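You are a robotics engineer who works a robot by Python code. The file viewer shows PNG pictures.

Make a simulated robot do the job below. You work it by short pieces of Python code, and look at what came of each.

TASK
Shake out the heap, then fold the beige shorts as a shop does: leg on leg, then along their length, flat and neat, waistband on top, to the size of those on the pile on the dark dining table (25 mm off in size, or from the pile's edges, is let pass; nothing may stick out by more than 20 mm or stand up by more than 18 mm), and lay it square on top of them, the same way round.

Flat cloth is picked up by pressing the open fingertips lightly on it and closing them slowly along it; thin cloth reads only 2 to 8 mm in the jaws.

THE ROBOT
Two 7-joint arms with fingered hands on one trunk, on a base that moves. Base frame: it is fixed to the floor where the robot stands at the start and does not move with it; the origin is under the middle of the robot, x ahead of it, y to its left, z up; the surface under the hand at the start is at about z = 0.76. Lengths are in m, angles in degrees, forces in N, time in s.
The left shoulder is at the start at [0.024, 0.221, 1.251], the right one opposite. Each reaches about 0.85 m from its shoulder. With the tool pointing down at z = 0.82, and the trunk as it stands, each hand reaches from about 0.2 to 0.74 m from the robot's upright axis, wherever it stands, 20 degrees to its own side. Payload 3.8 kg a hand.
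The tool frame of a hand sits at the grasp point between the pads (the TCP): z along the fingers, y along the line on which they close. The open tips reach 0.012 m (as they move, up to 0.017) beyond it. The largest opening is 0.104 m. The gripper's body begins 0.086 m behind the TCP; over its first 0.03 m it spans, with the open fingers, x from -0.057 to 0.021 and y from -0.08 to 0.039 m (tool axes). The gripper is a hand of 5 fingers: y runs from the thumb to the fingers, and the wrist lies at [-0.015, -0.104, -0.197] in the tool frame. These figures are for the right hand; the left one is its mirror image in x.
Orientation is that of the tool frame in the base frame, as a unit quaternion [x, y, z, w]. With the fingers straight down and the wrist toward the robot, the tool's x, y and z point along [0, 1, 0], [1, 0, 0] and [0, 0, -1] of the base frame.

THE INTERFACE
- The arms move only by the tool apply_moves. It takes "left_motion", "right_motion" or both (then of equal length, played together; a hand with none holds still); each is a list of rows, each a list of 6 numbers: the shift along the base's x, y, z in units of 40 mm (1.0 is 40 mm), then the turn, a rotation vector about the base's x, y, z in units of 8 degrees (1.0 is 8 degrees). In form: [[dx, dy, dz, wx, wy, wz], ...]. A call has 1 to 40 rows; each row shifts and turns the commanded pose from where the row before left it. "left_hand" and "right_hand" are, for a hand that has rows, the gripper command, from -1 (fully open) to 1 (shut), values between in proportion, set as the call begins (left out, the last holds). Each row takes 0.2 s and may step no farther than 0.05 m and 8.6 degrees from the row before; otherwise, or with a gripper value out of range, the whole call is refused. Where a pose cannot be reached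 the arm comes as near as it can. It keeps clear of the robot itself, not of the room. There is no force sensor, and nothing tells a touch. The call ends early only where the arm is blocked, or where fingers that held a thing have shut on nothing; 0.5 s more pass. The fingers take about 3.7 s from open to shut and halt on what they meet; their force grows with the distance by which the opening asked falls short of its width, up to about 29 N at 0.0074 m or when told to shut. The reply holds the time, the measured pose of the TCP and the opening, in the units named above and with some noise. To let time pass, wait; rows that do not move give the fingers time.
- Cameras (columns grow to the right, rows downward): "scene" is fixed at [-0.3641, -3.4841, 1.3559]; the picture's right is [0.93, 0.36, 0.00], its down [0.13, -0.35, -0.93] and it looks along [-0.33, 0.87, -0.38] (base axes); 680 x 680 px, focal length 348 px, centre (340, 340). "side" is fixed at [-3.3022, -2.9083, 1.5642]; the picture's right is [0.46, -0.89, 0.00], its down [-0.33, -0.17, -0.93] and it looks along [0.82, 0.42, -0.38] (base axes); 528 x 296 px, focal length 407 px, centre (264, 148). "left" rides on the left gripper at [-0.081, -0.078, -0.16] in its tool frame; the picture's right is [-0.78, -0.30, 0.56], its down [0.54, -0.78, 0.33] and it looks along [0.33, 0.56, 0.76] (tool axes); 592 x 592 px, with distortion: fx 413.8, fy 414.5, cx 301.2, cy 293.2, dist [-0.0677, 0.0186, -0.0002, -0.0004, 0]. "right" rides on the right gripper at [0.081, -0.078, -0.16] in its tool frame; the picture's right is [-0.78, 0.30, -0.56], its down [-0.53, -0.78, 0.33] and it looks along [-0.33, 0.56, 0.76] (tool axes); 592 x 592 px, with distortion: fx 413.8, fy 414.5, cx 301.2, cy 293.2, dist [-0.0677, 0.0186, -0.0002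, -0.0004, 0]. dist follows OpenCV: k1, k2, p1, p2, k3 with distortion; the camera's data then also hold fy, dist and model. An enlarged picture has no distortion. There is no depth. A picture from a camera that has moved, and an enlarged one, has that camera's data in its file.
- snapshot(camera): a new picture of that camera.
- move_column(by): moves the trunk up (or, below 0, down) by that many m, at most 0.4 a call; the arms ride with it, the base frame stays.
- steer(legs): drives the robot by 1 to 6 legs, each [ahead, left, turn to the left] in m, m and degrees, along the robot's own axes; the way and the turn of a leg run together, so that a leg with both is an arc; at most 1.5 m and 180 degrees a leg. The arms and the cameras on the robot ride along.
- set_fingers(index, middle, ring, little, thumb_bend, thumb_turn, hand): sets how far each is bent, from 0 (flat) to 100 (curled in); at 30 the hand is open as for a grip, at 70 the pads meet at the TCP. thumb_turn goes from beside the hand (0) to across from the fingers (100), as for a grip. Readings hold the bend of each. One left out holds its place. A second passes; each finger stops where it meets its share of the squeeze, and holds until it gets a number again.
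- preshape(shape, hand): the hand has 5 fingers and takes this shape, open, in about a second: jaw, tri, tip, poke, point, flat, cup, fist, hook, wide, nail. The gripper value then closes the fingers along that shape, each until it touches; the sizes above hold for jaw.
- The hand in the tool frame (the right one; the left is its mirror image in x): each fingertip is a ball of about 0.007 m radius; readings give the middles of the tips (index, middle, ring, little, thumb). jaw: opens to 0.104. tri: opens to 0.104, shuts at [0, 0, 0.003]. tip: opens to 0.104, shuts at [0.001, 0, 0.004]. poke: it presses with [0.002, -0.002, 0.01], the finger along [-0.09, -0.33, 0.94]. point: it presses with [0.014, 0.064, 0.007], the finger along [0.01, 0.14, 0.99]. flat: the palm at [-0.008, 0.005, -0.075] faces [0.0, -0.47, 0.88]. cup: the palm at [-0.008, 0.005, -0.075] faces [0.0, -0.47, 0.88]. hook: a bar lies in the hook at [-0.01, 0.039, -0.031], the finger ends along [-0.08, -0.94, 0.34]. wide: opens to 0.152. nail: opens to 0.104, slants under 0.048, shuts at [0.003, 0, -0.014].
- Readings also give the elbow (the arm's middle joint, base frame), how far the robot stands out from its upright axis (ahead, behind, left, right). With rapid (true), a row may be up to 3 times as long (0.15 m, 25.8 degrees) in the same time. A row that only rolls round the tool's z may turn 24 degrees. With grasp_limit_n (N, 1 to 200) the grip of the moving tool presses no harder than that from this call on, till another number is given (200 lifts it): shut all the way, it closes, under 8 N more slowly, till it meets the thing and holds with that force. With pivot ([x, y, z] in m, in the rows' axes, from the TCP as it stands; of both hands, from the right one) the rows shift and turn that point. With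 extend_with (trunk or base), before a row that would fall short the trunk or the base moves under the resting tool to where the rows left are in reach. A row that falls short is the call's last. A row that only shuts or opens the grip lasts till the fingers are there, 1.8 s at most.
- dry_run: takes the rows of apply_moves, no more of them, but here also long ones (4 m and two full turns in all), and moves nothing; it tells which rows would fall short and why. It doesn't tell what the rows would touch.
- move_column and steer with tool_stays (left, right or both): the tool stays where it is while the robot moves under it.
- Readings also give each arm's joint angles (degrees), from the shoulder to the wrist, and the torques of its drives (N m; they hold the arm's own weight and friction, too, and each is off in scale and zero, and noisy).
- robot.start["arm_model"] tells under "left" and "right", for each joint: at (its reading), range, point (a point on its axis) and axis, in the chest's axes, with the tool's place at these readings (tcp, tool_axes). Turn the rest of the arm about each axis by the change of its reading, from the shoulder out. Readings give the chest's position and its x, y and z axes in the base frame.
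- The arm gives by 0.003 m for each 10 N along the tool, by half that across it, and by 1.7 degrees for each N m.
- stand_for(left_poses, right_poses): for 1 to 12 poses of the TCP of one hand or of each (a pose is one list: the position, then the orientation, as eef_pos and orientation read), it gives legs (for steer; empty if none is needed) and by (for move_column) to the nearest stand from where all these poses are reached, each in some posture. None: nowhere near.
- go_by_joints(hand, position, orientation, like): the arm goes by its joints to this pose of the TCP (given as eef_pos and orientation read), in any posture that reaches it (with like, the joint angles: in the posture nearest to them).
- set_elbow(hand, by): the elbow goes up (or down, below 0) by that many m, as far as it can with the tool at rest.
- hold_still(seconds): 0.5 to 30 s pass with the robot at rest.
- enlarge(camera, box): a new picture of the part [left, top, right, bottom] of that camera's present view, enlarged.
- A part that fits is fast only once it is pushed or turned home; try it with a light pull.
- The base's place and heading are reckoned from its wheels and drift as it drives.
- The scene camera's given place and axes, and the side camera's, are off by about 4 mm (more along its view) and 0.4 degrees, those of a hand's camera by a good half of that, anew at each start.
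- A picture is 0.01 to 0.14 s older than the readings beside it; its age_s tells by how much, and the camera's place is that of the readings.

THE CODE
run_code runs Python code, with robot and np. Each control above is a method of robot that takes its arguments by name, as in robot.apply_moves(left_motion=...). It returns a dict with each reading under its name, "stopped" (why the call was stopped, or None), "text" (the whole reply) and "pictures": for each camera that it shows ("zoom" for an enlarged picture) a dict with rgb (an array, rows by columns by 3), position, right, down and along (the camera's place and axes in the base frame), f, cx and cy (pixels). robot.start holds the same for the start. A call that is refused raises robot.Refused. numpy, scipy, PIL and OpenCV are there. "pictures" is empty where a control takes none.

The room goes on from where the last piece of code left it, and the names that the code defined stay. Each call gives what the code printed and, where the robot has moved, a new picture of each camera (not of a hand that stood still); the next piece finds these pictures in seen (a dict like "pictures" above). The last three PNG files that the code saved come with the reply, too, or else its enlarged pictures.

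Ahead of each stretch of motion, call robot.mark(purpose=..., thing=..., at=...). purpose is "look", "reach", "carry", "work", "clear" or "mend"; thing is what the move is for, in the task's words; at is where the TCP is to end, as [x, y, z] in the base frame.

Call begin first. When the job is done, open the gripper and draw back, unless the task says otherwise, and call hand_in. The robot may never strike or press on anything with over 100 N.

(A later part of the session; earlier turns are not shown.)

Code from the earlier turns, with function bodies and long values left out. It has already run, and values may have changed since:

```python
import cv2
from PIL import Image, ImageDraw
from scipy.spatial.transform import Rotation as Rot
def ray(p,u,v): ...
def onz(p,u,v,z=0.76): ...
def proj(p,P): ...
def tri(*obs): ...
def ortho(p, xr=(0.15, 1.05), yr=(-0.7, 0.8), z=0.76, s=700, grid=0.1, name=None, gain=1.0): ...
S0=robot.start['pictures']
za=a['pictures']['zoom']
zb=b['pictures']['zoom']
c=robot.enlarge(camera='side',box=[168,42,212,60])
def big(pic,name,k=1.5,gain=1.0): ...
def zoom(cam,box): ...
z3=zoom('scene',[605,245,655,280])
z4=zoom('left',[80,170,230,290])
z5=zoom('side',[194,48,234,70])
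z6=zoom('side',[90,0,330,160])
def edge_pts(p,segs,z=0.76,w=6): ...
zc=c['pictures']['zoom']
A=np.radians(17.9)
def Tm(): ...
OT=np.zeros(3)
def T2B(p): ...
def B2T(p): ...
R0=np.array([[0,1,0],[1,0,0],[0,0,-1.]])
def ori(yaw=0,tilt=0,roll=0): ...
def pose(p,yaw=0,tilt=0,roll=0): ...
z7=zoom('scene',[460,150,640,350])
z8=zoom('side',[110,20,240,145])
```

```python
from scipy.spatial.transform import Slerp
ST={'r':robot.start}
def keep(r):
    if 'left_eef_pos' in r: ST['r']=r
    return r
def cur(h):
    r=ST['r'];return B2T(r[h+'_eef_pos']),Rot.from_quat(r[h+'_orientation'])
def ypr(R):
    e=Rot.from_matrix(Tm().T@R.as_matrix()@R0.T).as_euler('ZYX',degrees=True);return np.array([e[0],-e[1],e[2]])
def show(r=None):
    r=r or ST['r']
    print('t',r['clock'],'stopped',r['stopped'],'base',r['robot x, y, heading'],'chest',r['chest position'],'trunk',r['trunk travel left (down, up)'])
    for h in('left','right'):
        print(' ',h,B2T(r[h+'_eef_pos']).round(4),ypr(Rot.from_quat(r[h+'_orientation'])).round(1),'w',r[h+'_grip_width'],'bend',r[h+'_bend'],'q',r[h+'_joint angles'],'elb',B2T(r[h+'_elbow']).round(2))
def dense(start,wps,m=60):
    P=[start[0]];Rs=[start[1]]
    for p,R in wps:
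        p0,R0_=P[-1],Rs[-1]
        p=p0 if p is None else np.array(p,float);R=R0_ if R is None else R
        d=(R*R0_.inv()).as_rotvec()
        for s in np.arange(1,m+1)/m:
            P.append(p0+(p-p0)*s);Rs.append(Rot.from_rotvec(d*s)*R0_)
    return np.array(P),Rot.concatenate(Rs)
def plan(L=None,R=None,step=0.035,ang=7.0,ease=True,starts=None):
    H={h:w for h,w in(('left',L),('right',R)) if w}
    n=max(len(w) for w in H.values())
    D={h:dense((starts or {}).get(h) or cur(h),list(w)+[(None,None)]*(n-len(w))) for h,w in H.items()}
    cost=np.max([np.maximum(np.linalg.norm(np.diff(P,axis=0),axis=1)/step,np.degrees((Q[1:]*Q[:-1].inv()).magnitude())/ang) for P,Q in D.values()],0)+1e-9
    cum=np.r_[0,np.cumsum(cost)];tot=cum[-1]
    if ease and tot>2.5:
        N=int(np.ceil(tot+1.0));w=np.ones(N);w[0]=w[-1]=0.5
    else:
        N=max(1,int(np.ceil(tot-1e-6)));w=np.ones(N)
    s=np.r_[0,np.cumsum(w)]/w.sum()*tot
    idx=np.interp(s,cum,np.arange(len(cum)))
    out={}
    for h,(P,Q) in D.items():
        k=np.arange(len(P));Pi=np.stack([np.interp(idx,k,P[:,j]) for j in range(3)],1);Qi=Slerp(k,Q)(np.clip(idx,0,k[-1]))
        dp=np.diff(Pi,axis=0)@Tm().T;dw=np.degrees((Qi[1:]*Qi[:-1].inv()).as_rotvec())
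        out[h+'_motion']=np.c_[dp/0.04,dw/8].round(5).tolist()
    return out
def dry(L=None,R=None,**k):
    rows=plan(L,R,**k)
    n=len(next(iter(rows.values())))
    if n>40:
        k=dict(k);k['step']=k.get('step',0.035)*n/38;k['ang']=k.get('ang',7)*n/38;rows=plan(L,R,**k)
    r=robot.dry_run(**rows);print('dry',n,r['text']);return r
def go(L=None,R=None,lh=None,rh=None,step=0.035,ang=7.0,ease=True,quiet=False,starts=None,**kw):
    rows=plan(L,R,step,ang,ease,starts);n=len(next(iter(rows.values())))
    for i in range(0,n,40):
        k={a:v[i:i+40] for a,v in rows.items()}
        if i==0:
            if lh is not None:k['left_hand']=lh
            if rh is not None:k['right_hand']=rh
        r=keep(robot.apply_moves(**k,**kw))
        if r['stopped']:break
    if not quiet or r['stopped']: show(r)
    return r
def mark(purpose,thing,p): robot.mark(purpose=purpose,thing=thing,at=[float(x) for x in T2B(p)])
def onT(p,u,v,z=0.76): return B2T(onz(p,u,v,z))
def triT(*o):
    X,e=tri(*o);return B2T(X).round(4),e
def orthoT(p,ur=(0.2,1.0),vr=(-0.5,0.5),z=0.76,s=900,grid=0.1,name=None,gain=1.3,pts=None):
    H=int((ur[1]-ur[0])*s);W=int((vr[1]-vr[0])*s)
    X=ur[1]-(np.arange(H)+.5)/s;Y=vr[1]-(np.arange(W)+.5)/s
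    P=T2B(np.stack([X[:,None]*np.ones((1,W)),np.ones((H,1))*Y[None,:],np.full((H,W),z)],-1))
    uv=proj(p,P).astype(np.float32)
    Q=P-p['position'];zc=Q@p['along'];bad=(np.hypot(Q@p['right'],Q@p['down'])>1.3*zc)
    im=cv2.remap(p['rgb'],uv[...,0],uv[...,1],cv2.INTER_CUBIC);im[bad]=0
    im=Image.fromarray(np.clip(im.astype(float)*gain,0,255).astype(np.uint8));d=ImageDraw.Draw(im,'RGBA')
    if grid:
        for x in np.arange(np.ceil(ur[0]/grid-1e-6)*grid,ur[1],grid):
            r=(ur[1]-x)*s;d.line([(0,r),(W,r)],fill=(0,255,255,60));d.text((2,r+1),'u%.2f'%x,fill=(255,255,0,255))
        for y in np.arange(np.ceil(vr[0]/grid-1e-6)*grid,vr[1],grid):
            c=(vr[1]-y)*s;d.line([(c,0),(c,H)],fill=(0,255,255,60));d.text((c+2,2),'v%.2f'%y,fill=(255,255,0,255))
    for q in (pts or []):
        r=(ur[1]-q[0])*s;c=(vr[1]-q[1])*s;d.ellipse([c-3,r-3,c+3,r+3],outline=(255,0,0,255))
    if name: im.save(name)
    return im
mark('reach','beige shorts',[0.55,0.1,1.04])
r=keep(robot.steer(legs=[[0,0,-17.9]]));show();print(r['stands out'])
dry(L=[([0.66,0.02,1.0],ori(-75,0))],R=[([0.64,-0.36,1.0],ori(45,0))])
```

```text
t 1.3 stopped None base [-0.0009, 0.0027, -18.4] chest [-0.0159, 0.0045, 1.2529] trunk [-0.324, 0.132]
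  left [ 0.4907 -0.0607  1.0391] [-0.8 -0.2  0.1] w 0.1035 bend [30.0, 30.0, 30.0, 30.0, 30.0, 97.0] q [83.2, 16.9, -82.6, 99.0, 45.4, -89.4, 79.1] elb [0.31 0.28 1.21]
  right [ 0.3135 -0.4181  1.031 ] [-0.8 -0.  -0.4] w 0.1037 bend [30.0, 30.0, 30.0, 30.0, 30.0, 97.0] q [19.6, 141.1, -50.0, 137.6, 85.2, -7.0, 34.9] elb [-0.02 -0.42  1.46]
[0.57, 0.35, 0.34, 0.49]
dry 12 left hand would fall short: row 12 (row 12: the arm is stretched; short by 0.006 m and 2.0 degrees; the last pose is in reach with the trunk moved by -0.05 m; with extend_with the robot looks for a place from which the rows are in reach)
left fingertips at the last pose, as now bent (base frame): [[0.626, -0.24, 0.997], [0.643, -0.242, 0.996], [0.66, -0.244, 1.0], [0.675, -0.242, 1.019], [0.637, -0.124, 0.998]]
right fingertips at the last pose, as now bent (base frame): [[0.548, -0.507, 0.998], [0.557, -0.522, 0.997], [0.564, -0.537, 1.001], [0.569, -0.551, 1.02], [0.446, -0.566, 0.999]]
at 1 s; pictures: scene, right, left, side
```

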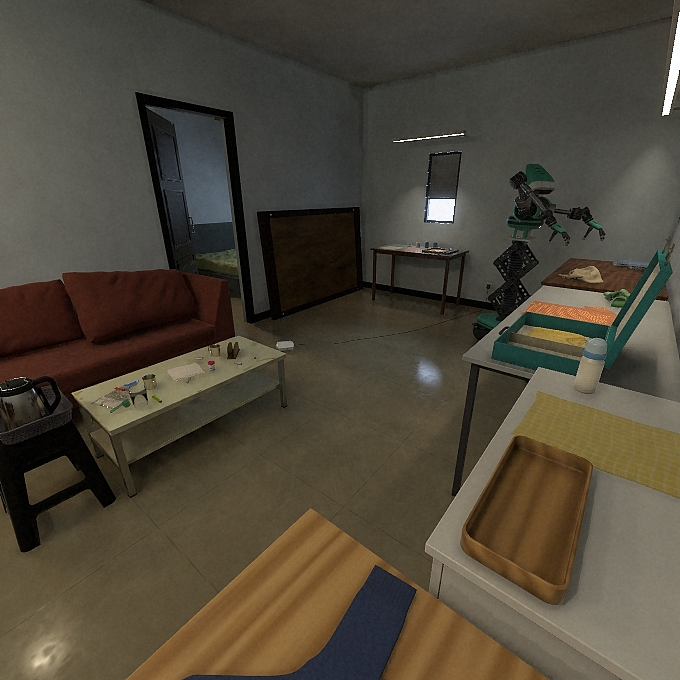

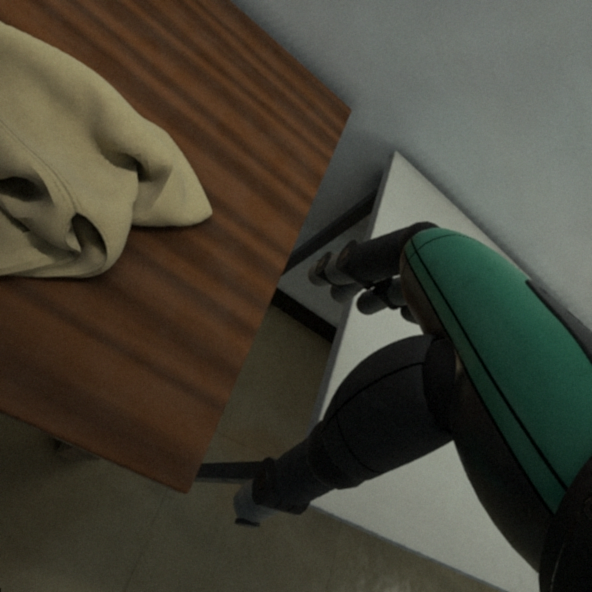

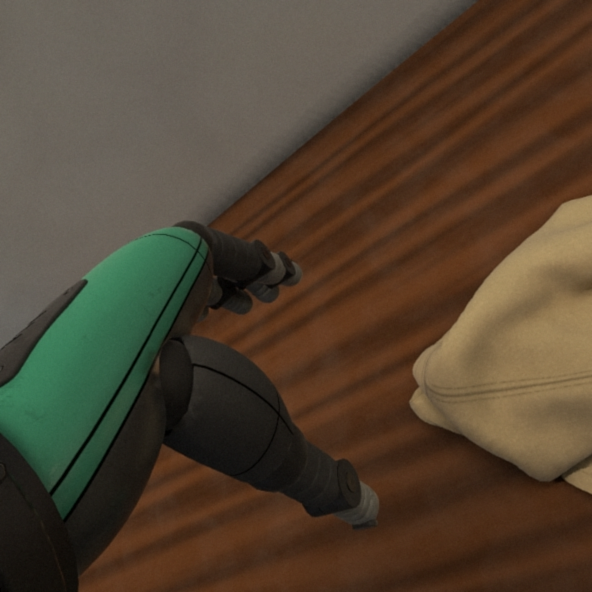

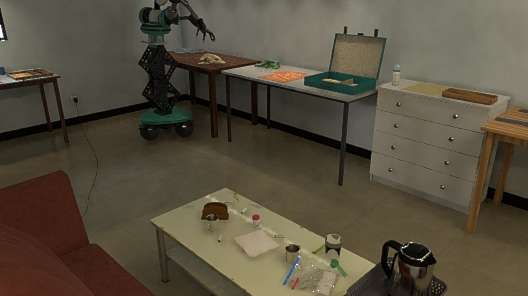

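```python
P1=dict(seen)
mark('reach','beige shorts',[0.64,-0.30,0.93])
r=keep(robot.move_column(by=-0.10));show()
r=go(L=[([0.60,0.06,0.97],ori(-50,0))],R=[([0.65,-0.31,0.95],ori(20,0))])
P2={k:robot.snapshot(camera=k)['pictures'][k] for k in('left','right')}
o1=orthoT(P2['right'],(0.25,0.8),(-0.5,0.1),z=0.77,s=1400,name='o1.png');o2=orthoT(P2['left'],(0.25,0.8),(-0.5,0.1),z=0.77,s=1400,name='o2.png')
```

```text
t 3.1 stopped None base [-0.0008, 0.0027, -18.3] chest [0.0107, -0.0035, 1.151] trunk [-0.224, 0.232]
  left [ 0.4905 -0.0596  0.9404] [-0.7 -0.2 -0.1] w 0.1035 bend [30.0, 30.0, 30.0, 30.0, 30.0, 97.0] q [63.1, 8.7, -58.0, 104.9, 20.8, -106.2, 62.1] elb [0.3  0.24 0.99]
  right [ 0.3141 -0.4171  0.9326] [-0.8 -0.2 -0.5] w 0.1037 bend [30.0, 30.0, 30.0, 30.0, 30.0, 97.0] q [40.6, 140.4, -59.8, 141.4, 92.4, -14.9, 20.9] elb [-0.05 -0.43  1.33]
t 6.7 stopped None base [-0.0009, 0.0027, -18.3] chest [0.0109, -0.0038, 1.1511] trunk [-0.224, 0.232]
  left [0.6002 0.0598 0.9685] [-50.2  -0.    0. ] w 0.1035 bend [30.0, 30.0, 30.0, 30.0, 30.0, 97.0] q [69.2, 25.9, -43.5, 85.2, 63.3, -80.2, -8.3] elb [0.3  0.33 1.03]
  right [ 0.65   -0.31    0.9492] [20.2  0.2  0.1] w 0.1037 bend [30.0, 30.0, 30.0, 30.0, 30.0, 97.0] q [64.4, 42.7, -33.5, 75.8, 60.4, -74.8, -6.2] elb [ 0.25 -0.41  1.04]
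at 7 s; pictures: scene, right, left, side, o1.png, o2.png
```

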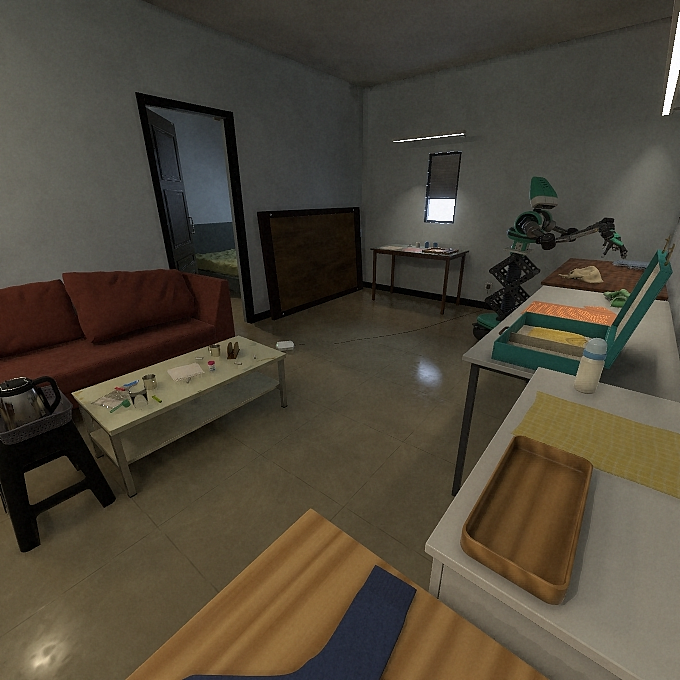

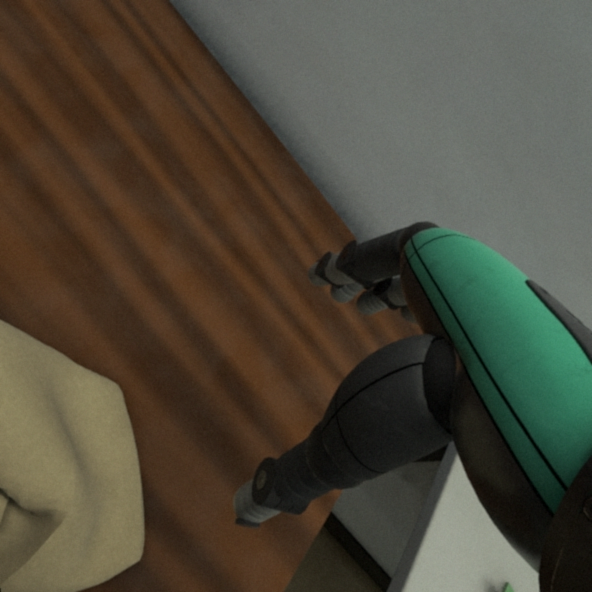

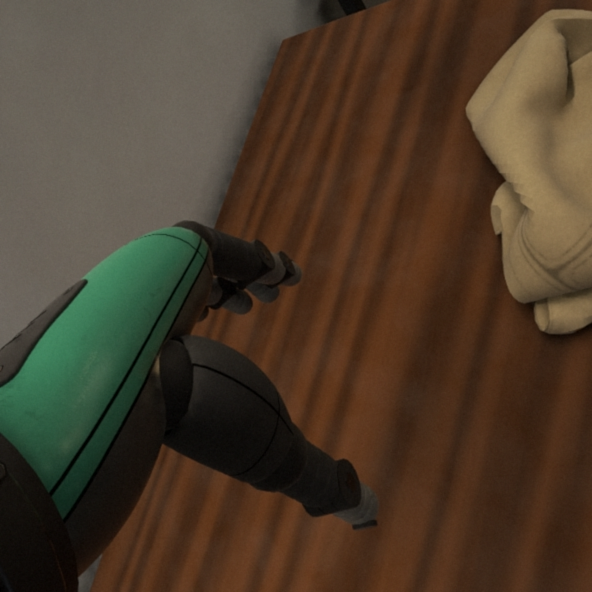

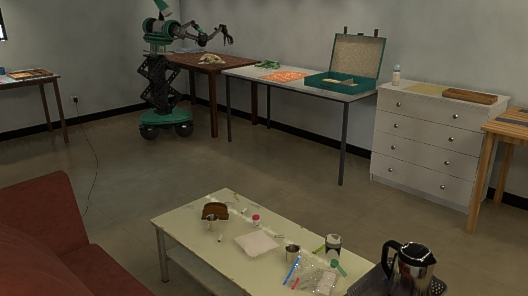

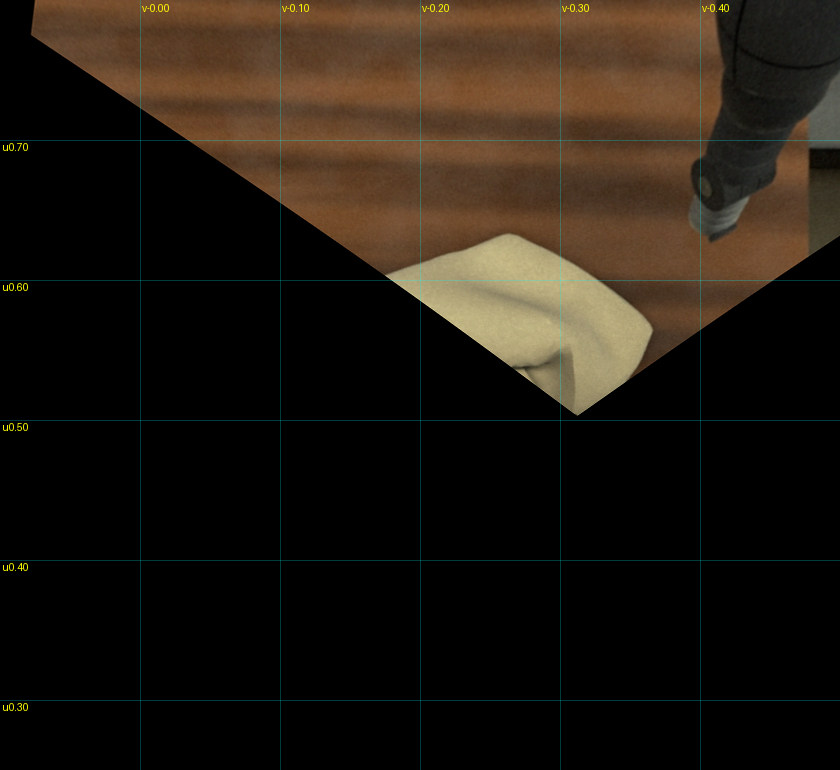

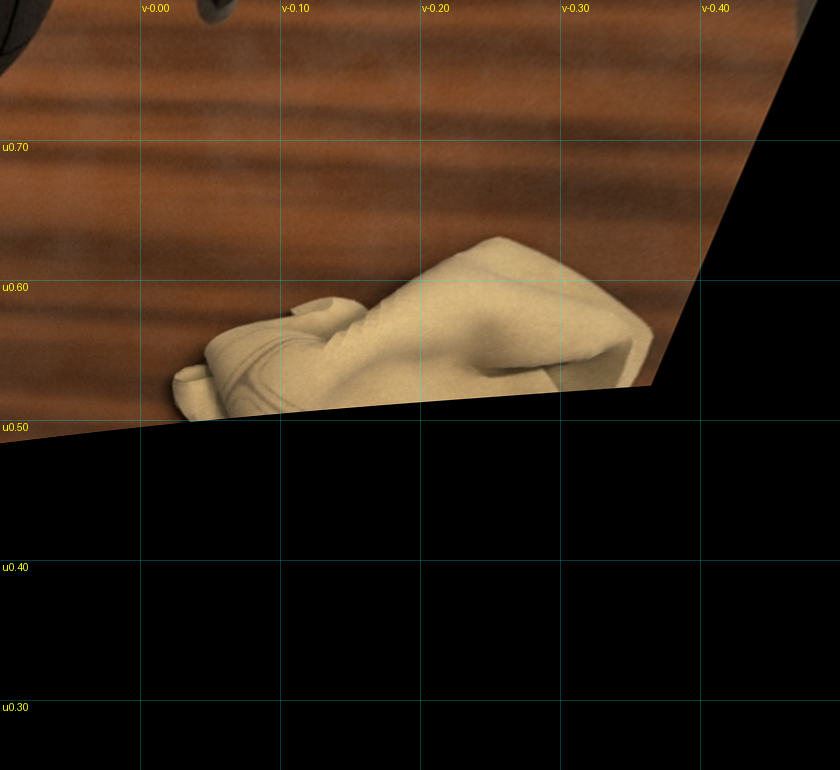

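```python
z1=zoom('left',[440,160,592,345]);big(z1,'o1.png',1.6,1.5)
z2=zoom('right',[0,360,200,592]);big(z2,'o2.png',1.3,1.5)
def grey(p,z,ur,vr,s=1500):
    im=np.array(orthoT(p,ur,vr,z=z,s=s,grid=0,gain=1)).astype(float).sum(-1)
    return im-cv2.GaussianBlur(im,(0,0),25)
for z in np.arange(0.75,0.785,0.005):
    a_=grey(P2['left'],z,(0.66,0.85),(-0.33,-0.12));b_=grey(P2['right'],z,(0.66,0.85),(-0.33,-0.12))
    print(round(z,3),np.corrcoef(a_.ravel(),b_.ravel())[0,1].round(3))
print(triT((P2['left'],282,40),(P1['right'],351,110)))
print(triT((P2['left'],466,112),(P2['right'],120,386)))
print(onT(P1['right'],187,493,.765),onT(P1['right'],351,110,.765),onT(P1['right'],0,411,.765))
```

```text
0.75 0.834
0.755 0.878
0.76 0.89
0.765 0.878
0.77 0.851
0.775 0.816
0.78 0.766
0.785 0.705
(array([ 0.9954, -0.5006,  0.7483]), [0.0, 0.0])
(array([ 0.637 , -0.2658,  0.7523]), [0.0011, 0.0011])
[ 0.26947174 -0.48737985  0.765     ] [ 0.96680036 -0.49430449  0.765     ] [ 0.27032516 -0.30691383  0.765     ]
at 7 s; pictures: o1.png, o2.png
```

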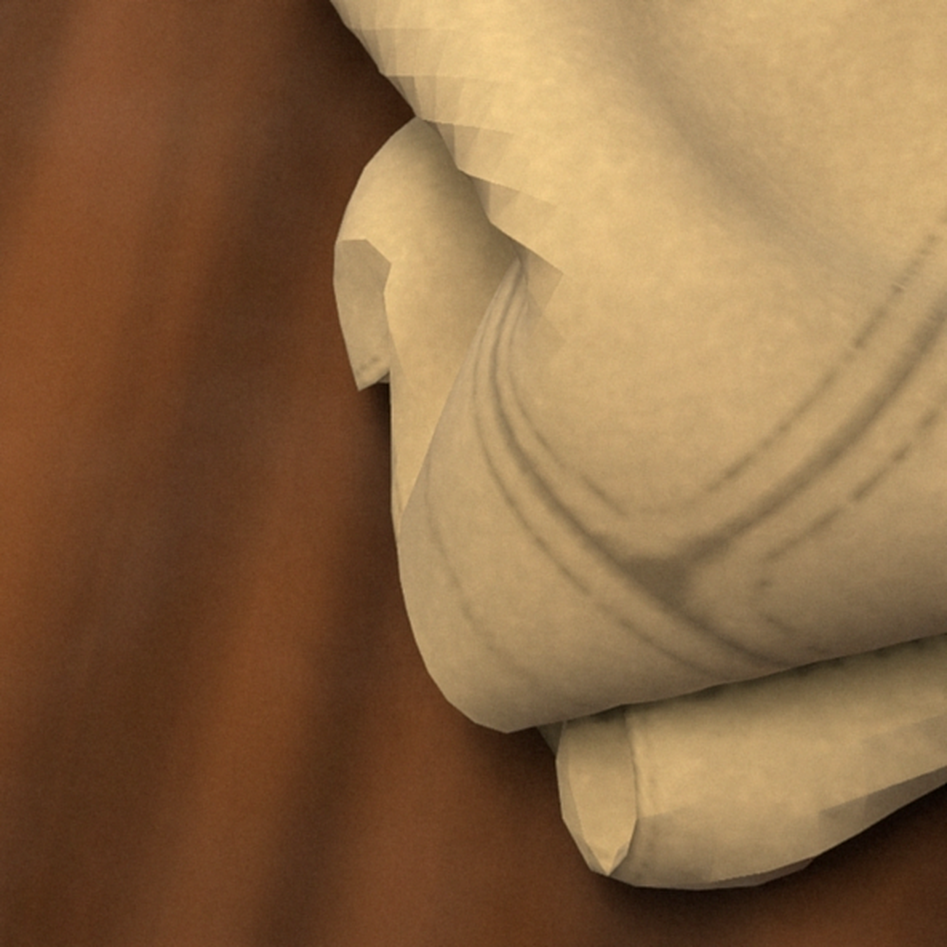

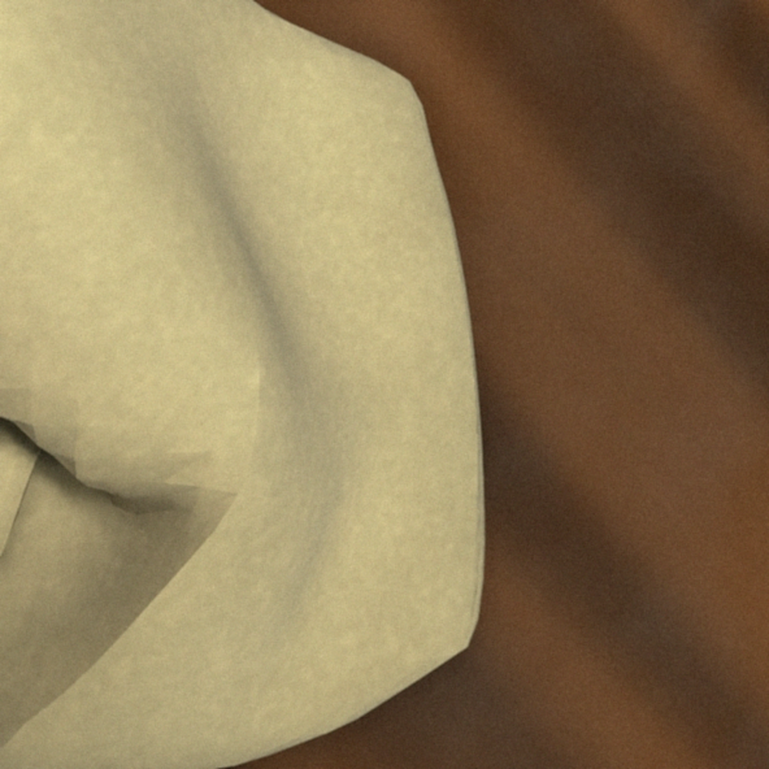

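```python
def crop(p,box,k,gain=1.4):
    im=Image.fromarray(np.clip(p['rgb'].astype(float)*gain,0,255).astype(np.uint8)).crop(box)
    return im.resize((im.width*k,im.height*k),Image.BICUBIC)
def side_by_side(ims,name):
    W=sum(i.width for i in ims);H=max(i.height for i in ims);o=Image.new('RGB',(W,H));x=0
    for i in ims:o.paste(i,(x,0));x+=i.width
    o.save(name)
side_by_side([crop(P1['left'],(400,330,500,470),5),crop(S0['right'],(0,140,100,280),5)],'o1.png')
z3=zoom('side',[194,48,234,70]);big(z3,'o2.png',1.5,1.4)
for nm,(u,v) in dict(W2tip=(608,875),W2b=(560,780),W2c=(640,760),W2d=(810,865),W1=(360,388),T=(670,575)).items():
    print(nm,[onT(z1,u/1.6,v/1.6,z).round(3) for z in(0.765,0.785,0.82)])
```

```text
W2tip [array([ 0.53 , -0.025,  0.765]), array([ 0.528, -0.02 ,  0.785]), array([ 0.524, -0.011,  0.82 ])]
W2b [array([ 0.539, -0.04 ,  0.765]), array([ 0.536, -0.034,  0.785]), array([ 0.531, -0.024,  0.82 ])]
W2c [array([ 0.528, -0.045,  0.765]), array([ 0.526, -0.039,  0.785]), array([ 0.522, -0.028,  0.82 ])]
W2d [array([ 0.505, -0.031,  0.765]), array([ 0.504, -0.025,  0.785]), array([ 0.502, -0.016,  0.82 ])]
W1 [array([ 0.58 , -0.11 ,  0.765]), array([ 0.575, -0.1  ,  0.785]), array([ 0.566, -0.083,  0.82 ])]
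T [array([ 0.528, -0.077,  0.765]), array([ 0.526, -0.069,  0.785]), array([ 0.522, -0.055,  0.82 ])]
at 7 s; pictures: o1.png, o2.png
```

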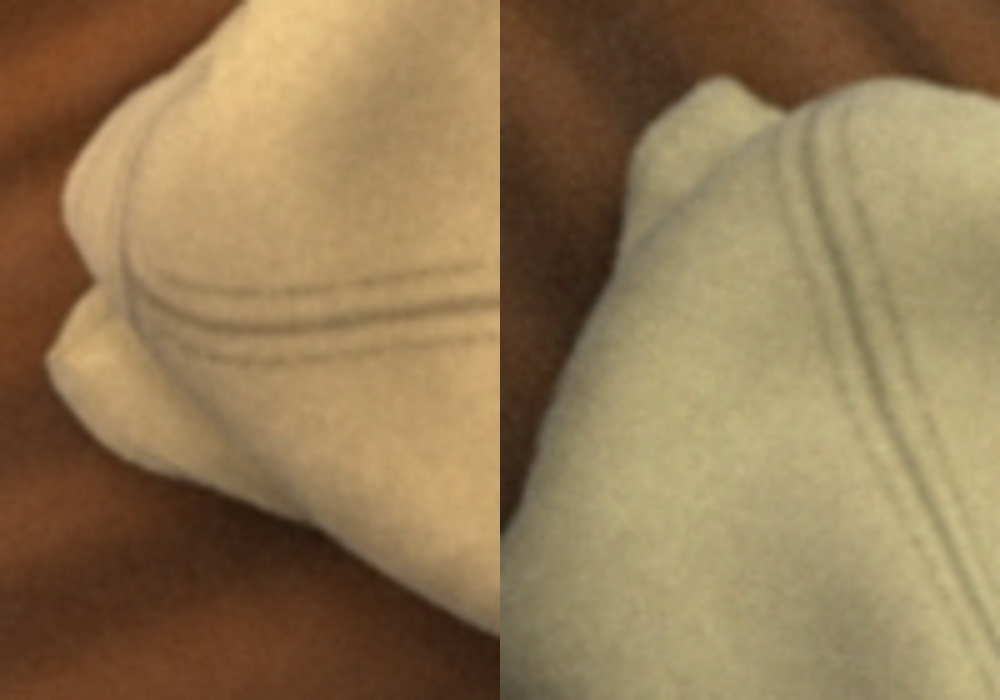

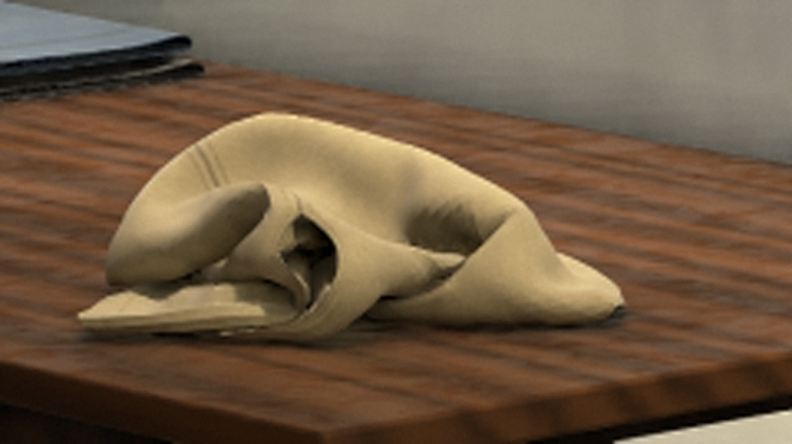

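```python
print('W2tip',triT((z1,608/1.6,875/1.6),(P1['left'],400+47/5,330+358/5),(S0['right'],(720-500)/5,140+77/5)))
print('T',triT((z1,670/1.6,575/1.6),(P1['left'],400+132/5,330+280/5)))
for uv in [(400+160/5,330+475/5),(400+310/5,330+525/5),(400+100/5,330+285/5),(400+65/5,330+200/5)]:
    print([onT(P1['left'],*uv,z).round(3) for z in (0.765,0.78,0.8)])
print(ST['r']['left_fingertips'])
```

```text
W2tip (array([ 0.5319, -0.026 ,  0.7696]), [0.0026, 0.003, 0.0055])
T (array([ 0.5227, -0.0582,  0.8114]), [0.0001, 0.0001])
[array([ 0.498, -0.035,  0.765]), array([ 0.495, -0.038,  0.78 ]), array([ 0.491, -0.043,  0.8  ])]
[array([ 0.477, -0.057,  0.765]), array([ 0.475, -0.06 ,  0.78 ]), array([ 0.472, -0.064,  0.8  ])]
[array([ 0.538, -0.042,  0.765]), array([ 0.534, -0.045,  0.78 ]), array([ 0.528, -0.05 ,  0.8  ])]
[array([ 0.558, -0.043,  0.765]), array([ 0.553, -0.047,  0.78 ]), array([ 0.546, -0.051,  0.8  ])]
[[-0.0058, 0.0579, 0.0031], [0.0107, 0.0583, 0.0035], [0.0276, 0.0604, -0.0004], [0.0433, 0.0571, -0.019], [0.0, -0.0594, 0.0016]]
at 7 s; pictures: none, as the robot has not moved
```

```python
def tips(r,h):
    R=Rot.from_quat(r[h+'_orientation']);return np.array(r[h+'_eef_pos'])+R.apply(r[h+'_fingertips'])
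NR=onz(P1['right'],187,493,.76);FR=onz(P1['right'],351,110,.76)
print(B2T(NR),B2T(FR))
tR=tips(robot.start,'right');tL=tips(robot.start,'left')
print('scene',proj(za,np.array([NR,tR[4],tR[1],tL[1],tL[4],T2B([.637,-.262,.765])])).round(0))
print('side',proj(zb,np.array([NR,FR,tR[4],tR[1],tL[4],tL[1]])).round(0))
side_by_side([crop(za,(160,130,380,230),4,2)],'o1.png');side_by_side([crop(zb,(120,0,290,70),5,2)],'o2.png')
```

```text
[ 0.26985549 -0.48918301  0.76      ] [ 0.97538605 -0.4961891   0.76      ]
scene [[ 16. 413.]
 [164. 213.]
 [263. 220.]
 [333. 189.]
 [246. 186.]
 [341. 418.]]
side [[244. 191.]
 [485. 150.]
 [225.  48.]
 [261.  43.]
 [139.  27.]
 [166.  22.]]
at 7 s; pictures: o1.png, o2.png
```

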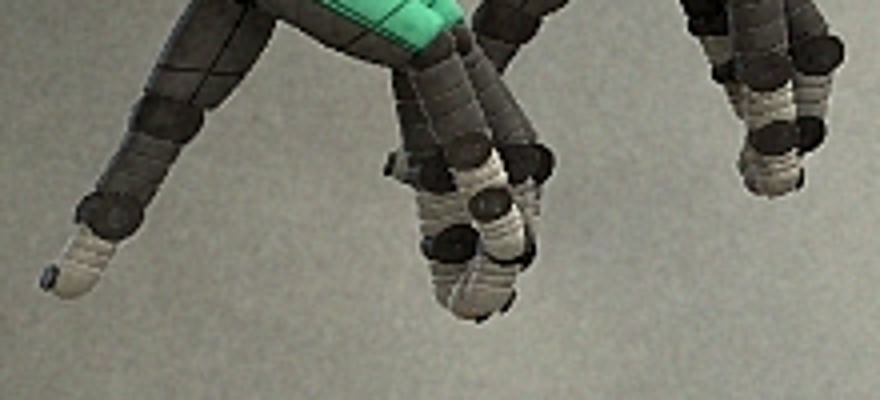

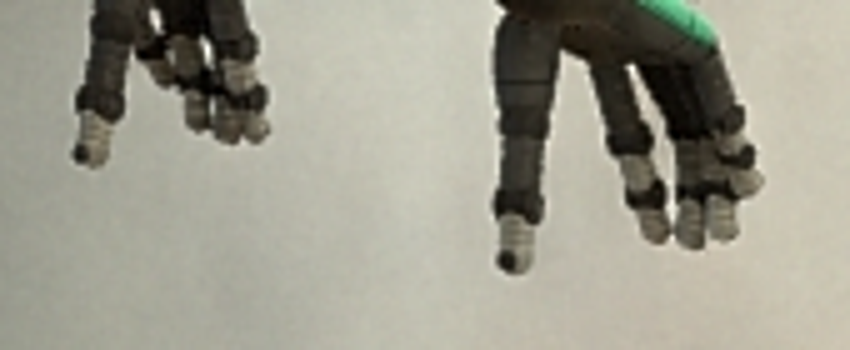

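```python
from scipy.optimize import least_squares
def rotcam(p,w):
    q=dict(p);R=Rot.from_rotvec(w)
    for k in('right','down','along'):q[k]=R.apply(p[k])
    return q
def fitcam(p,X,uv):
    s=least_squares(lambda w:np.r_[(proj(rotcam(p,w),X)-uv).ravel(),w*100],np.zeros(3));print(np.degrees(s.x).round(2),s.fun[:-3].round(1));return s.x
COR={'scene':fitcam(za,np.array([NR,tR[4],tR[1],tL[1],T2B([.637,-.262,.765])]),np.array([[29,402],[178,199.5],[279.5,204.5],[353,173.5],[358,403]])),
 'side':fitcam(zb,np.array([NR,FR,tR[4],tR[1],tL[4]]),np.array([[243,194],[486,153],[223,51.4],[258,46.6],[138.5,30.4]]))}
def zoom(cam,box):
    p=robot.enlarge(camera=cam,box=[float(b) for b in box])['pictures']['zoom']
    return rotcam(p,COR[cam]) if cam in COR else p
def snap(cam):
    p=robot.snapshot(camera=cam)['pictures'][cam]
    return rotcam(p,COR[cam]) if cam in COR else p
zac=rotcam(za,COR['scene']);zbc=rotcam(zb,COR['side']);zcc=rotcam(zc,COR['side'])
print('crest',triT((zac,303,319),(zbc,229,117)))
print('H',triT((zac,123,365),(zbc,182,166)))
print('pile',triT((zcc,855/2,265/2),(z4,637/1.5,272/1.5)),triT((zcc,550/2,205/2),(z4,150/1.5,540/1.5)))
print(triT((zcc,560/2,303/2),(zac,490,314)),triT((zcc,280/2,322/2),(zac,404,305)),triT((zcc,130/2,265/2),(zac,434,289)))
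```

```text
[-0.31  0.32  0.23] [ 1.2 -1.5  1.4 -0.5  0.3  0.7 -2.9  0.5  0.4  0.6]
[ 0.21  0.04 -0.07] [ 0.   0.5 -1.9 -0.6  1.1 -0.1  1.6  0.  -0.8  0.1]
crest (array([ 0.5395, -0.0998,  0.8485]), [0.0001, 0.0001])
H (array([ 0.3368, -0.186 ,  0.7712]), [0.0019, 0.0019])
pile (array([0.9347, 0.5046, 0.786 ]), [0.0007, 0.0007]) (array([0.9241, 0.7602, 0.7934]), [0.002, 0.002])
(array([0.7558, 0.5197, 0.7871]), [0.0027, 0.0027]) (array([0.6376, 0.6013, 0.78  ]), [0.0009, 0.0009]) (array([0.6697, 0.7883, 0.7861]), [0.0004, 0.0004])
at 7 s; pictures: none, as the robot has not moved
```

```python
mark('reach','beige shorts',[0.53,-0.10,0.822])
Lw=[([0.52,0.17,0.97],ori(-60,10)),(None,None)]
Rw=[([0.535,-0.11,0.90],ori(0,0)),([0.53,-0.10,0.822],ori(0,0))]
dry(L=Lw,R=Rw)
r=go(L=Lw,R=Rw,rh=-0.7)
def grip(lh=None,rh=None,n=1,**kw):
    k={}
    if lh is not None:k.update(left_motion=[[0]*6]*n,left_hand=lh)
    if rh is not None:k.update(right_motion=[[0]*6]*n,right_hand=rh)
    r=keep(robot.apply_moves(**k,**kw));return r
r=grip(rh=1,n=14);show();print(r['right_fingertips'])
```

```text
dry 10 every row is in reach
left fingertips at the last pose, as now bent (base frame): [[0.553, -0.056, 0.977], [0.57, -0.053, 0.977], [0.587, -0.05, 0.981], [0.6, -0.041, 0.999], [0.535, 0.058, 0.958]]
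right fingertips at the last pose, as now bent (base frame): [[0.531, -0.27, 0.819], [0.526, -0.287, 0.818], [0.521, -0.303, 0.822], [0.515, -0.316, 0.841], [0.418, -0.24, 0.82]]
t 9.2 stopped None base [-0.0009, 0.0027, -18.3] chest [0.0109, -0.0035, 1.151] trunk [-0.224, 0.232]
  left [0.5197 0.1702 0.9705] [-59.9   9.8   0.3] w 0.1035 bend [30.0, 30.0, 30.0, 30.0, 30.0, 97.0] q [47.1, 50.3, -24.7, 107.1, 84.5, -74.2, -24.8] elb [0.2  0.44 1.01]
  right [ 0.5299 -0.0998  0.8215] [-0.1 -0.2 -0.4] w 0.0886 bend [36.0, 36.0, 36.0, 37.0, 35.0, 98.0] q [46.9, 33.5, -52.2, 108.4, 21.5, -82.5, 53.2] elb [ 0.22 -0.36  0.96]
t 15.5 stopped None base [-0.0009, 0.0027, -18.3] chest [0.011, -0.0037, 1.151] trunk [-0.224, 0.232]
  left [0.5198 0.17   0.9702] [-59.9   9.9   0.2] w 0.1035 bend [30.0, 30.0, 30.0, 30.0, 30.0, 97.0] q [47.1, 50.3, -24.7, 107.0, 84.5, -74.2, -24.8] elb [0.2  0.44 1.01]
  right [ 0.5299 -0.1002  0.8215] [ 0.1 -0.2 -0.3] w 0.0 bend [70.0, 71.0, 71.0, 48.0, 67.0, 100.0] q [46.9, 33.6, -52.1, 108.5, 21.6, -82.4, 53.1] elb [ 0.22 -0.37  0.96]
[[0.0078, 0.0038, 0.0041], [-0.0121, 0.0012, 0.0053], [-0.0262, 0.001, 0.0008], [-0.0417, 0.0381, -0.0121], [-0.0003, -0.012, 0.0038]]
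at 16 s; pictures: scene, right, left, side
```

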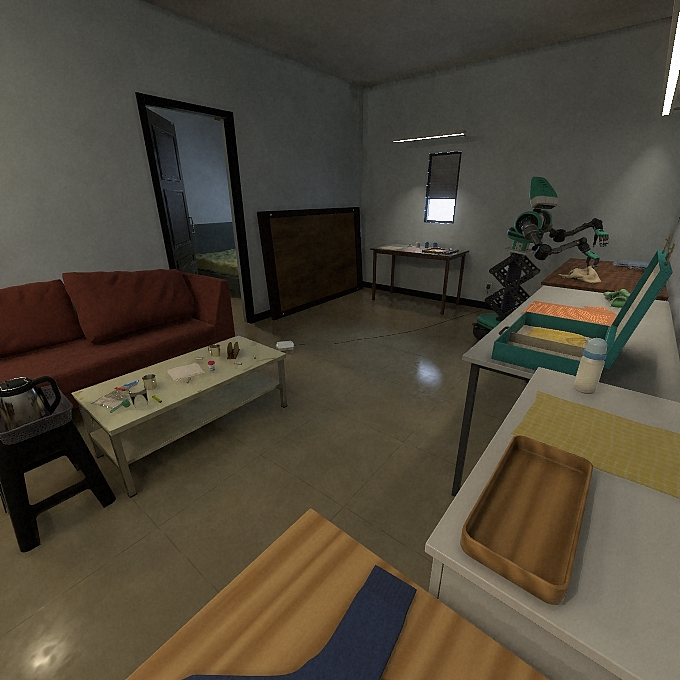

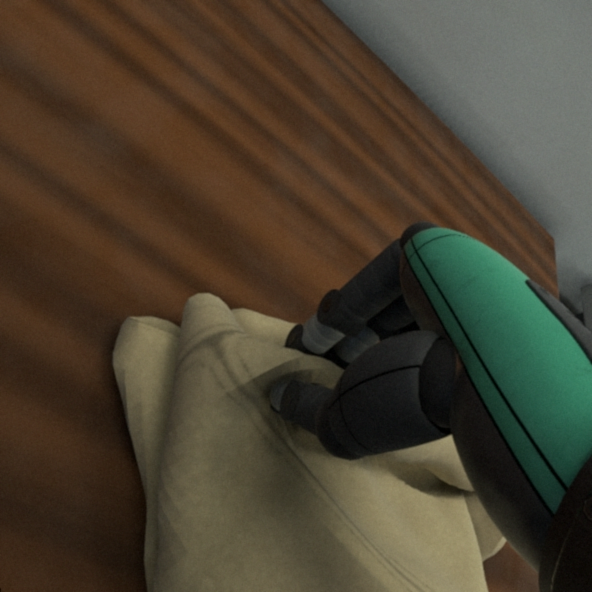

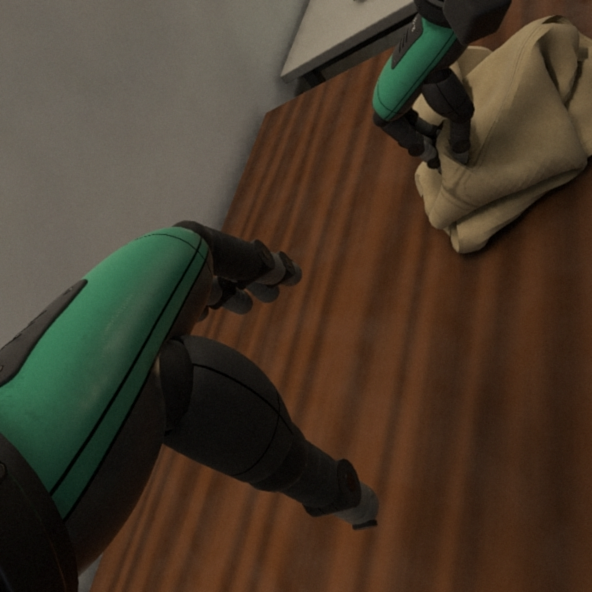

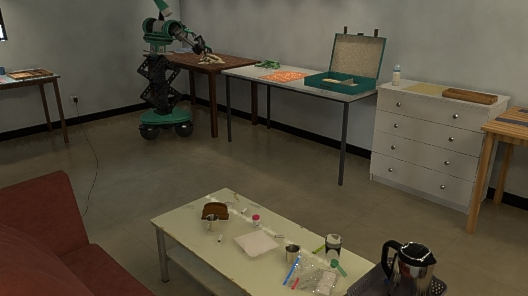

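```python
mark('work','beige shorts',[0.52,-0.10,0.98])
r=go(R=[([0.52,-0.10,0.98],ori(0,0))],step=0.02)
def looks(gs=1.5):
    zs=zoom('scene',[545,205,645,305]);zd=zoom('side',[160,12,280,79])
    big(zs,'o1.png',1.2,gs);big(zd,'o2.png',1.6,gs);return zs,zd
zs,zd=looks()
```

```text
t 17.9 stopped None base [-0.0009, 0.0027, -18.3] chest [0.0107, -0.0037, 1.1518] trunk [-0.224, 0.232]
  left [0.5201 0.1701 0.9699] [-59.9   9.9   0.2] w 0.1035 bend [30.0, 30.0, 30.0, 30.0, 30.0, 97.0] q [47.1, 50.2, -24.8, 106.9, 84.4, -74.1, -24.9] elb [0.2  0.44 1.01]
  right [ 0.5197 -0.1003  0.9801] [-0.1  0.2  0.1] w 0.0 bend [70.0, 71.0, 71.0, 48.0, 67.0, 100.0] q [60.6, 30.6, -43.2, 115.5, 33.8, -102.9, 50.2] elb [ 0.27 -0.35  1.  ]
at 19 s; pictures: scene, right, side, o1.png, o2.png
```

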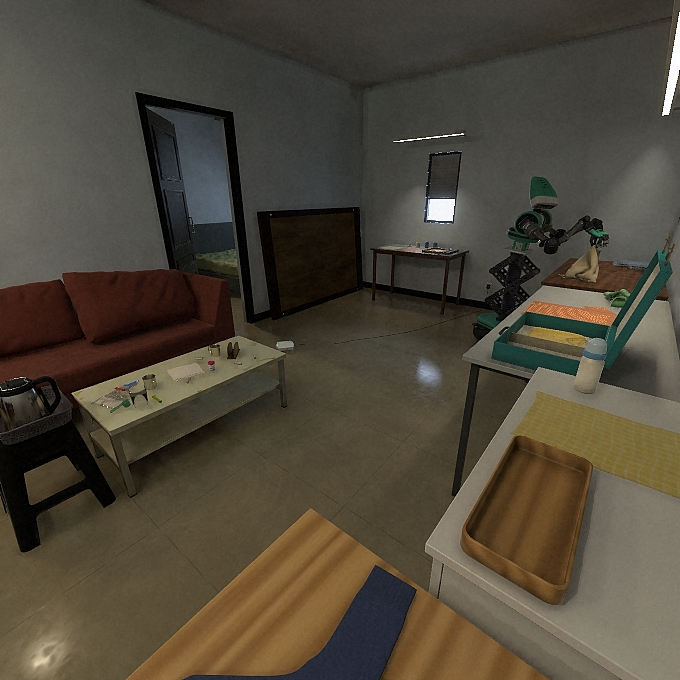

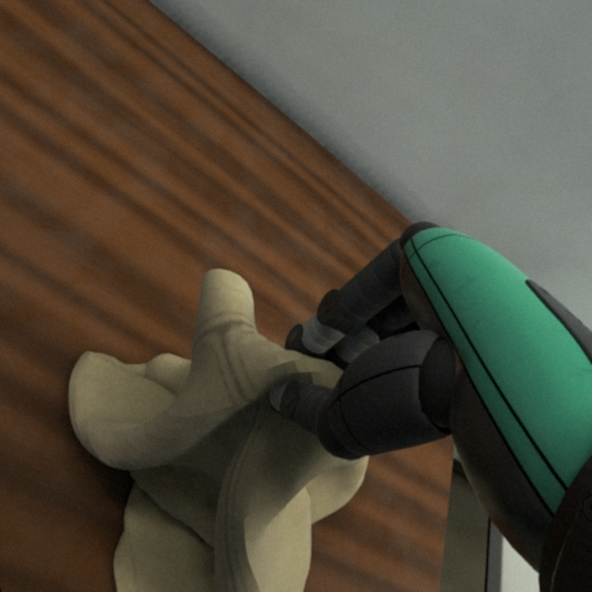

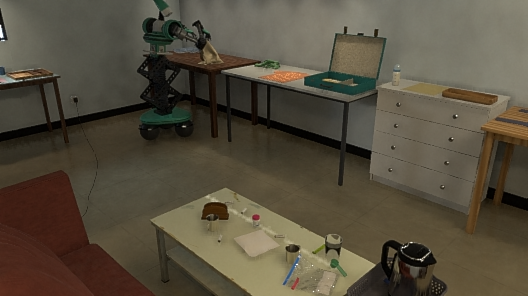

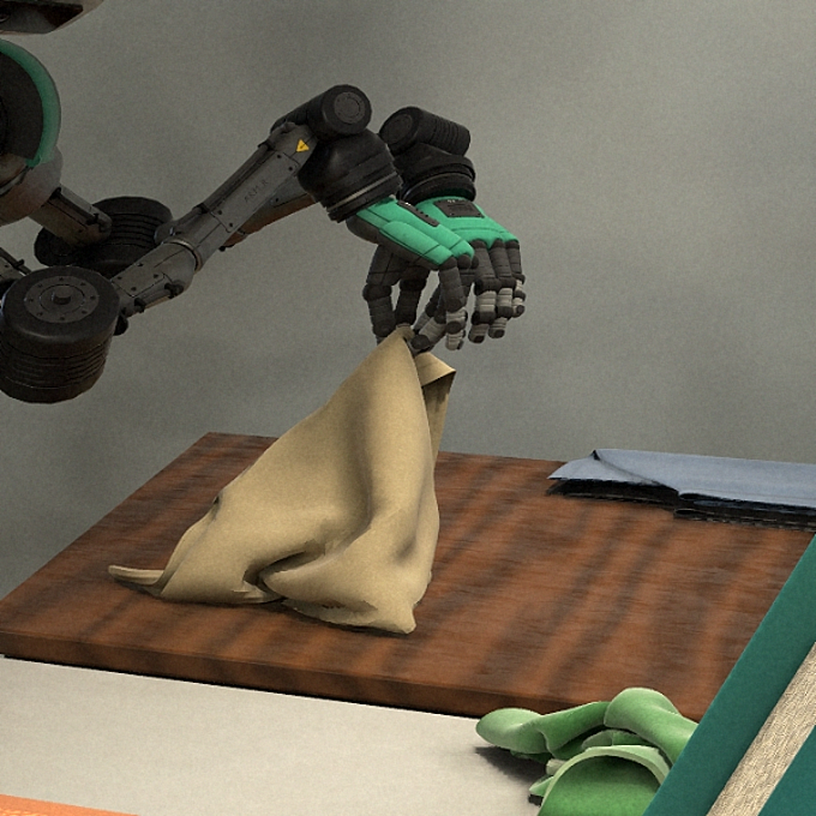

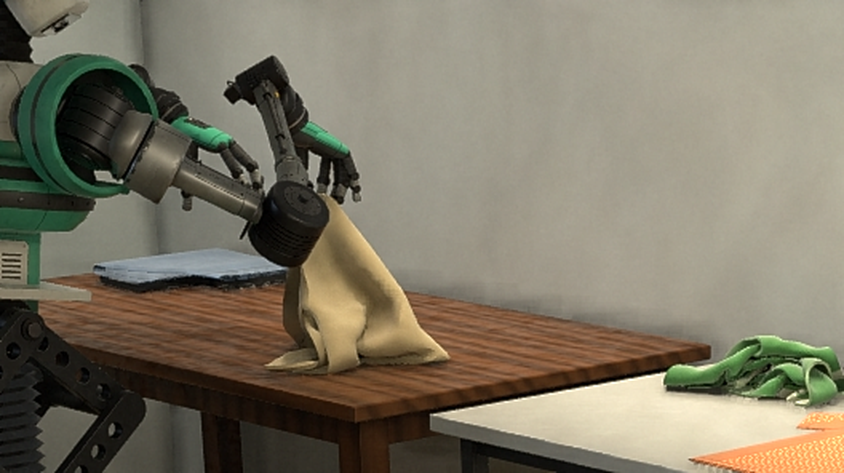

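```python
pl=snap('left');pr=snap('right')
z1=zoom('left',[330,0,592,262]);big(z1,'o1.png',1.5,1.5)
z2=zoom('right',[50,250,350,550]);big(z2,'o2.png',1.3,1.5)
```

```text
at 19 s; pictures: o1.png, o2.png
```

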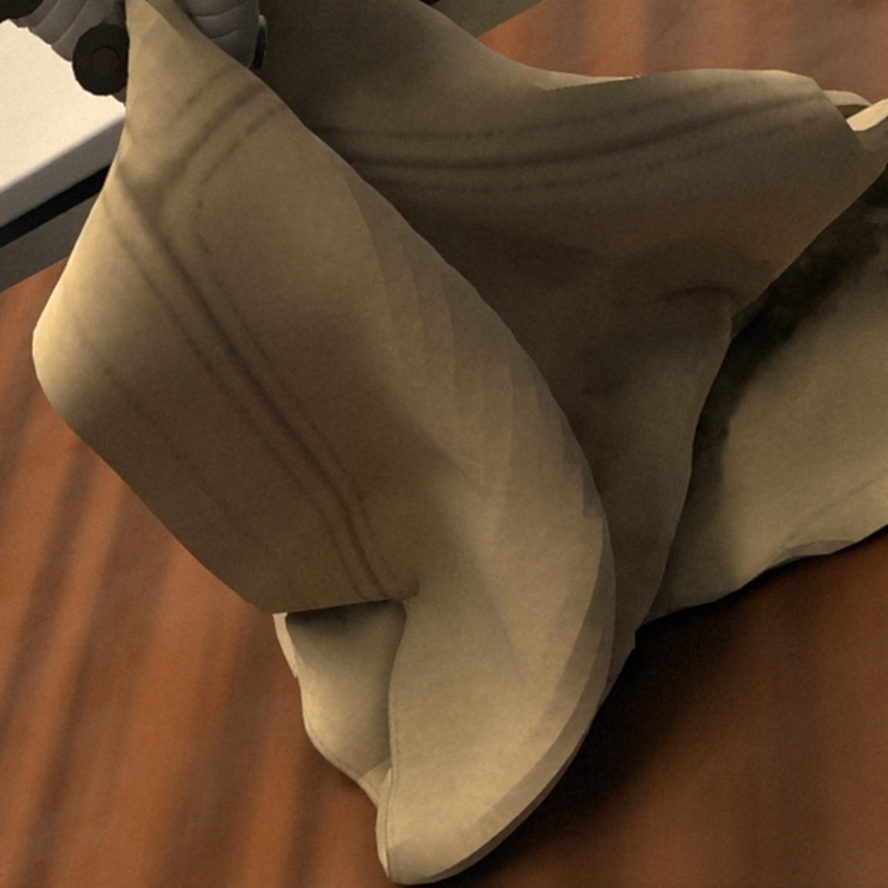

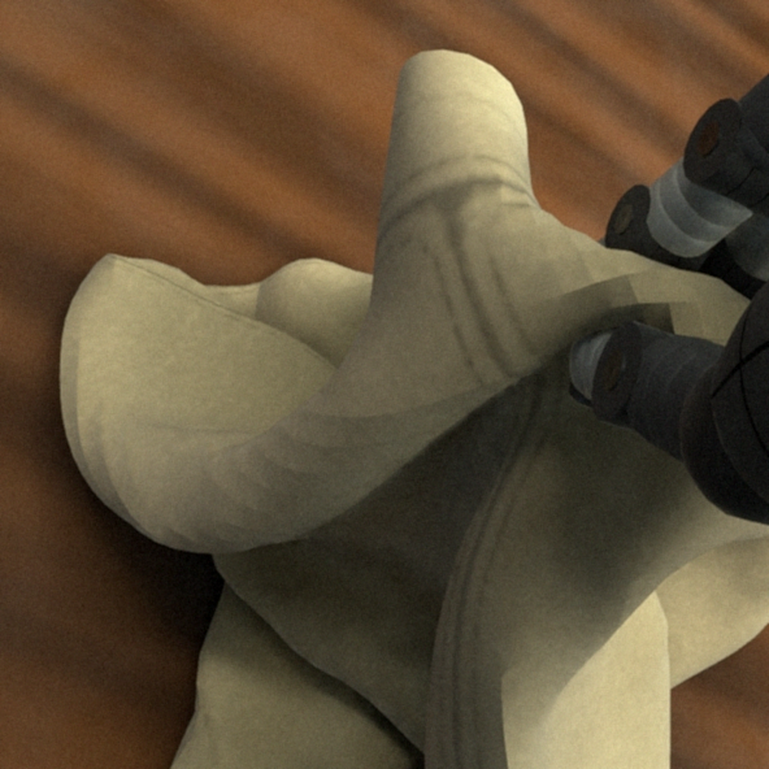

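```python
Rw=[([0.56,-0.07,1.33],ori(5,50))];Lw=[([0.50,0.24,1.20],ori(-60,35))]
d=dry(L=Lw,R=Rw)
if 'every row' in d['text']:
    mark('work','beige shorts',[0.56,-0.07,1.33])
    r=go(L=Lw,R=Rw,step=0.03)
    def looks(gs=1.5):
        zs=zoom('scene',[545,185,660,300]);zd=zoom('side',[140,0,280,79])
        big(zs,'o1.png',1.2,gs);big(zd,'o2.png',1.6,gs);return zs,zd
    zs,zd=looks()
```

```text
dry 12 every row is in reach
left fingertips at the last pose, as now bent (base frame): [[0.554, 0.025, 1.231], [0.571, 0.027, 1.231], [0.587, 0.032, 1.235], [0.599, 0.048, 1.248], [0.539, 0.12, 1.165]]
right fingertips at the last pose, as now bent (base frame): [[0.518, -0.233, 1.33], [0.512, -0.251, 1.327], [0.507, -0.265, 1.33], [0.517, -0.283, 1.367], [0.506, -0.237, 1.319]]
t 22.2 stopped None base [-0.0009, 0.0027, -18.3] chest [0.0112, -0.0037, 1.1513] trunk [-0.224, 0.232]
  left [0.5003 0.2406 1.2009] [-59.8  35.1  -0.4] w 0.1035 bend [30.0, 30.0, 30.0, 30.0, 30.0, 97.0] q [56.2, 55.3, -2.9, 100.9, 109.1, -78.3, -25.7] elb [0.2  0.46 1.06]
  right [ 0.5608 -0.0689  1.3301] [ 4.5 49.5  0.7] w 0.0 bend [70.0, 71.0, 72.0, 48.0, 67.0, 100.0] q [90.9, 23.1, -38.5, 112.5, 19.5, -90.6, 43.2] elb [ 0.32 -0.32  1.13]
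at 23 s; pictures: scene, right, left, side, o1.png, o2.png
```

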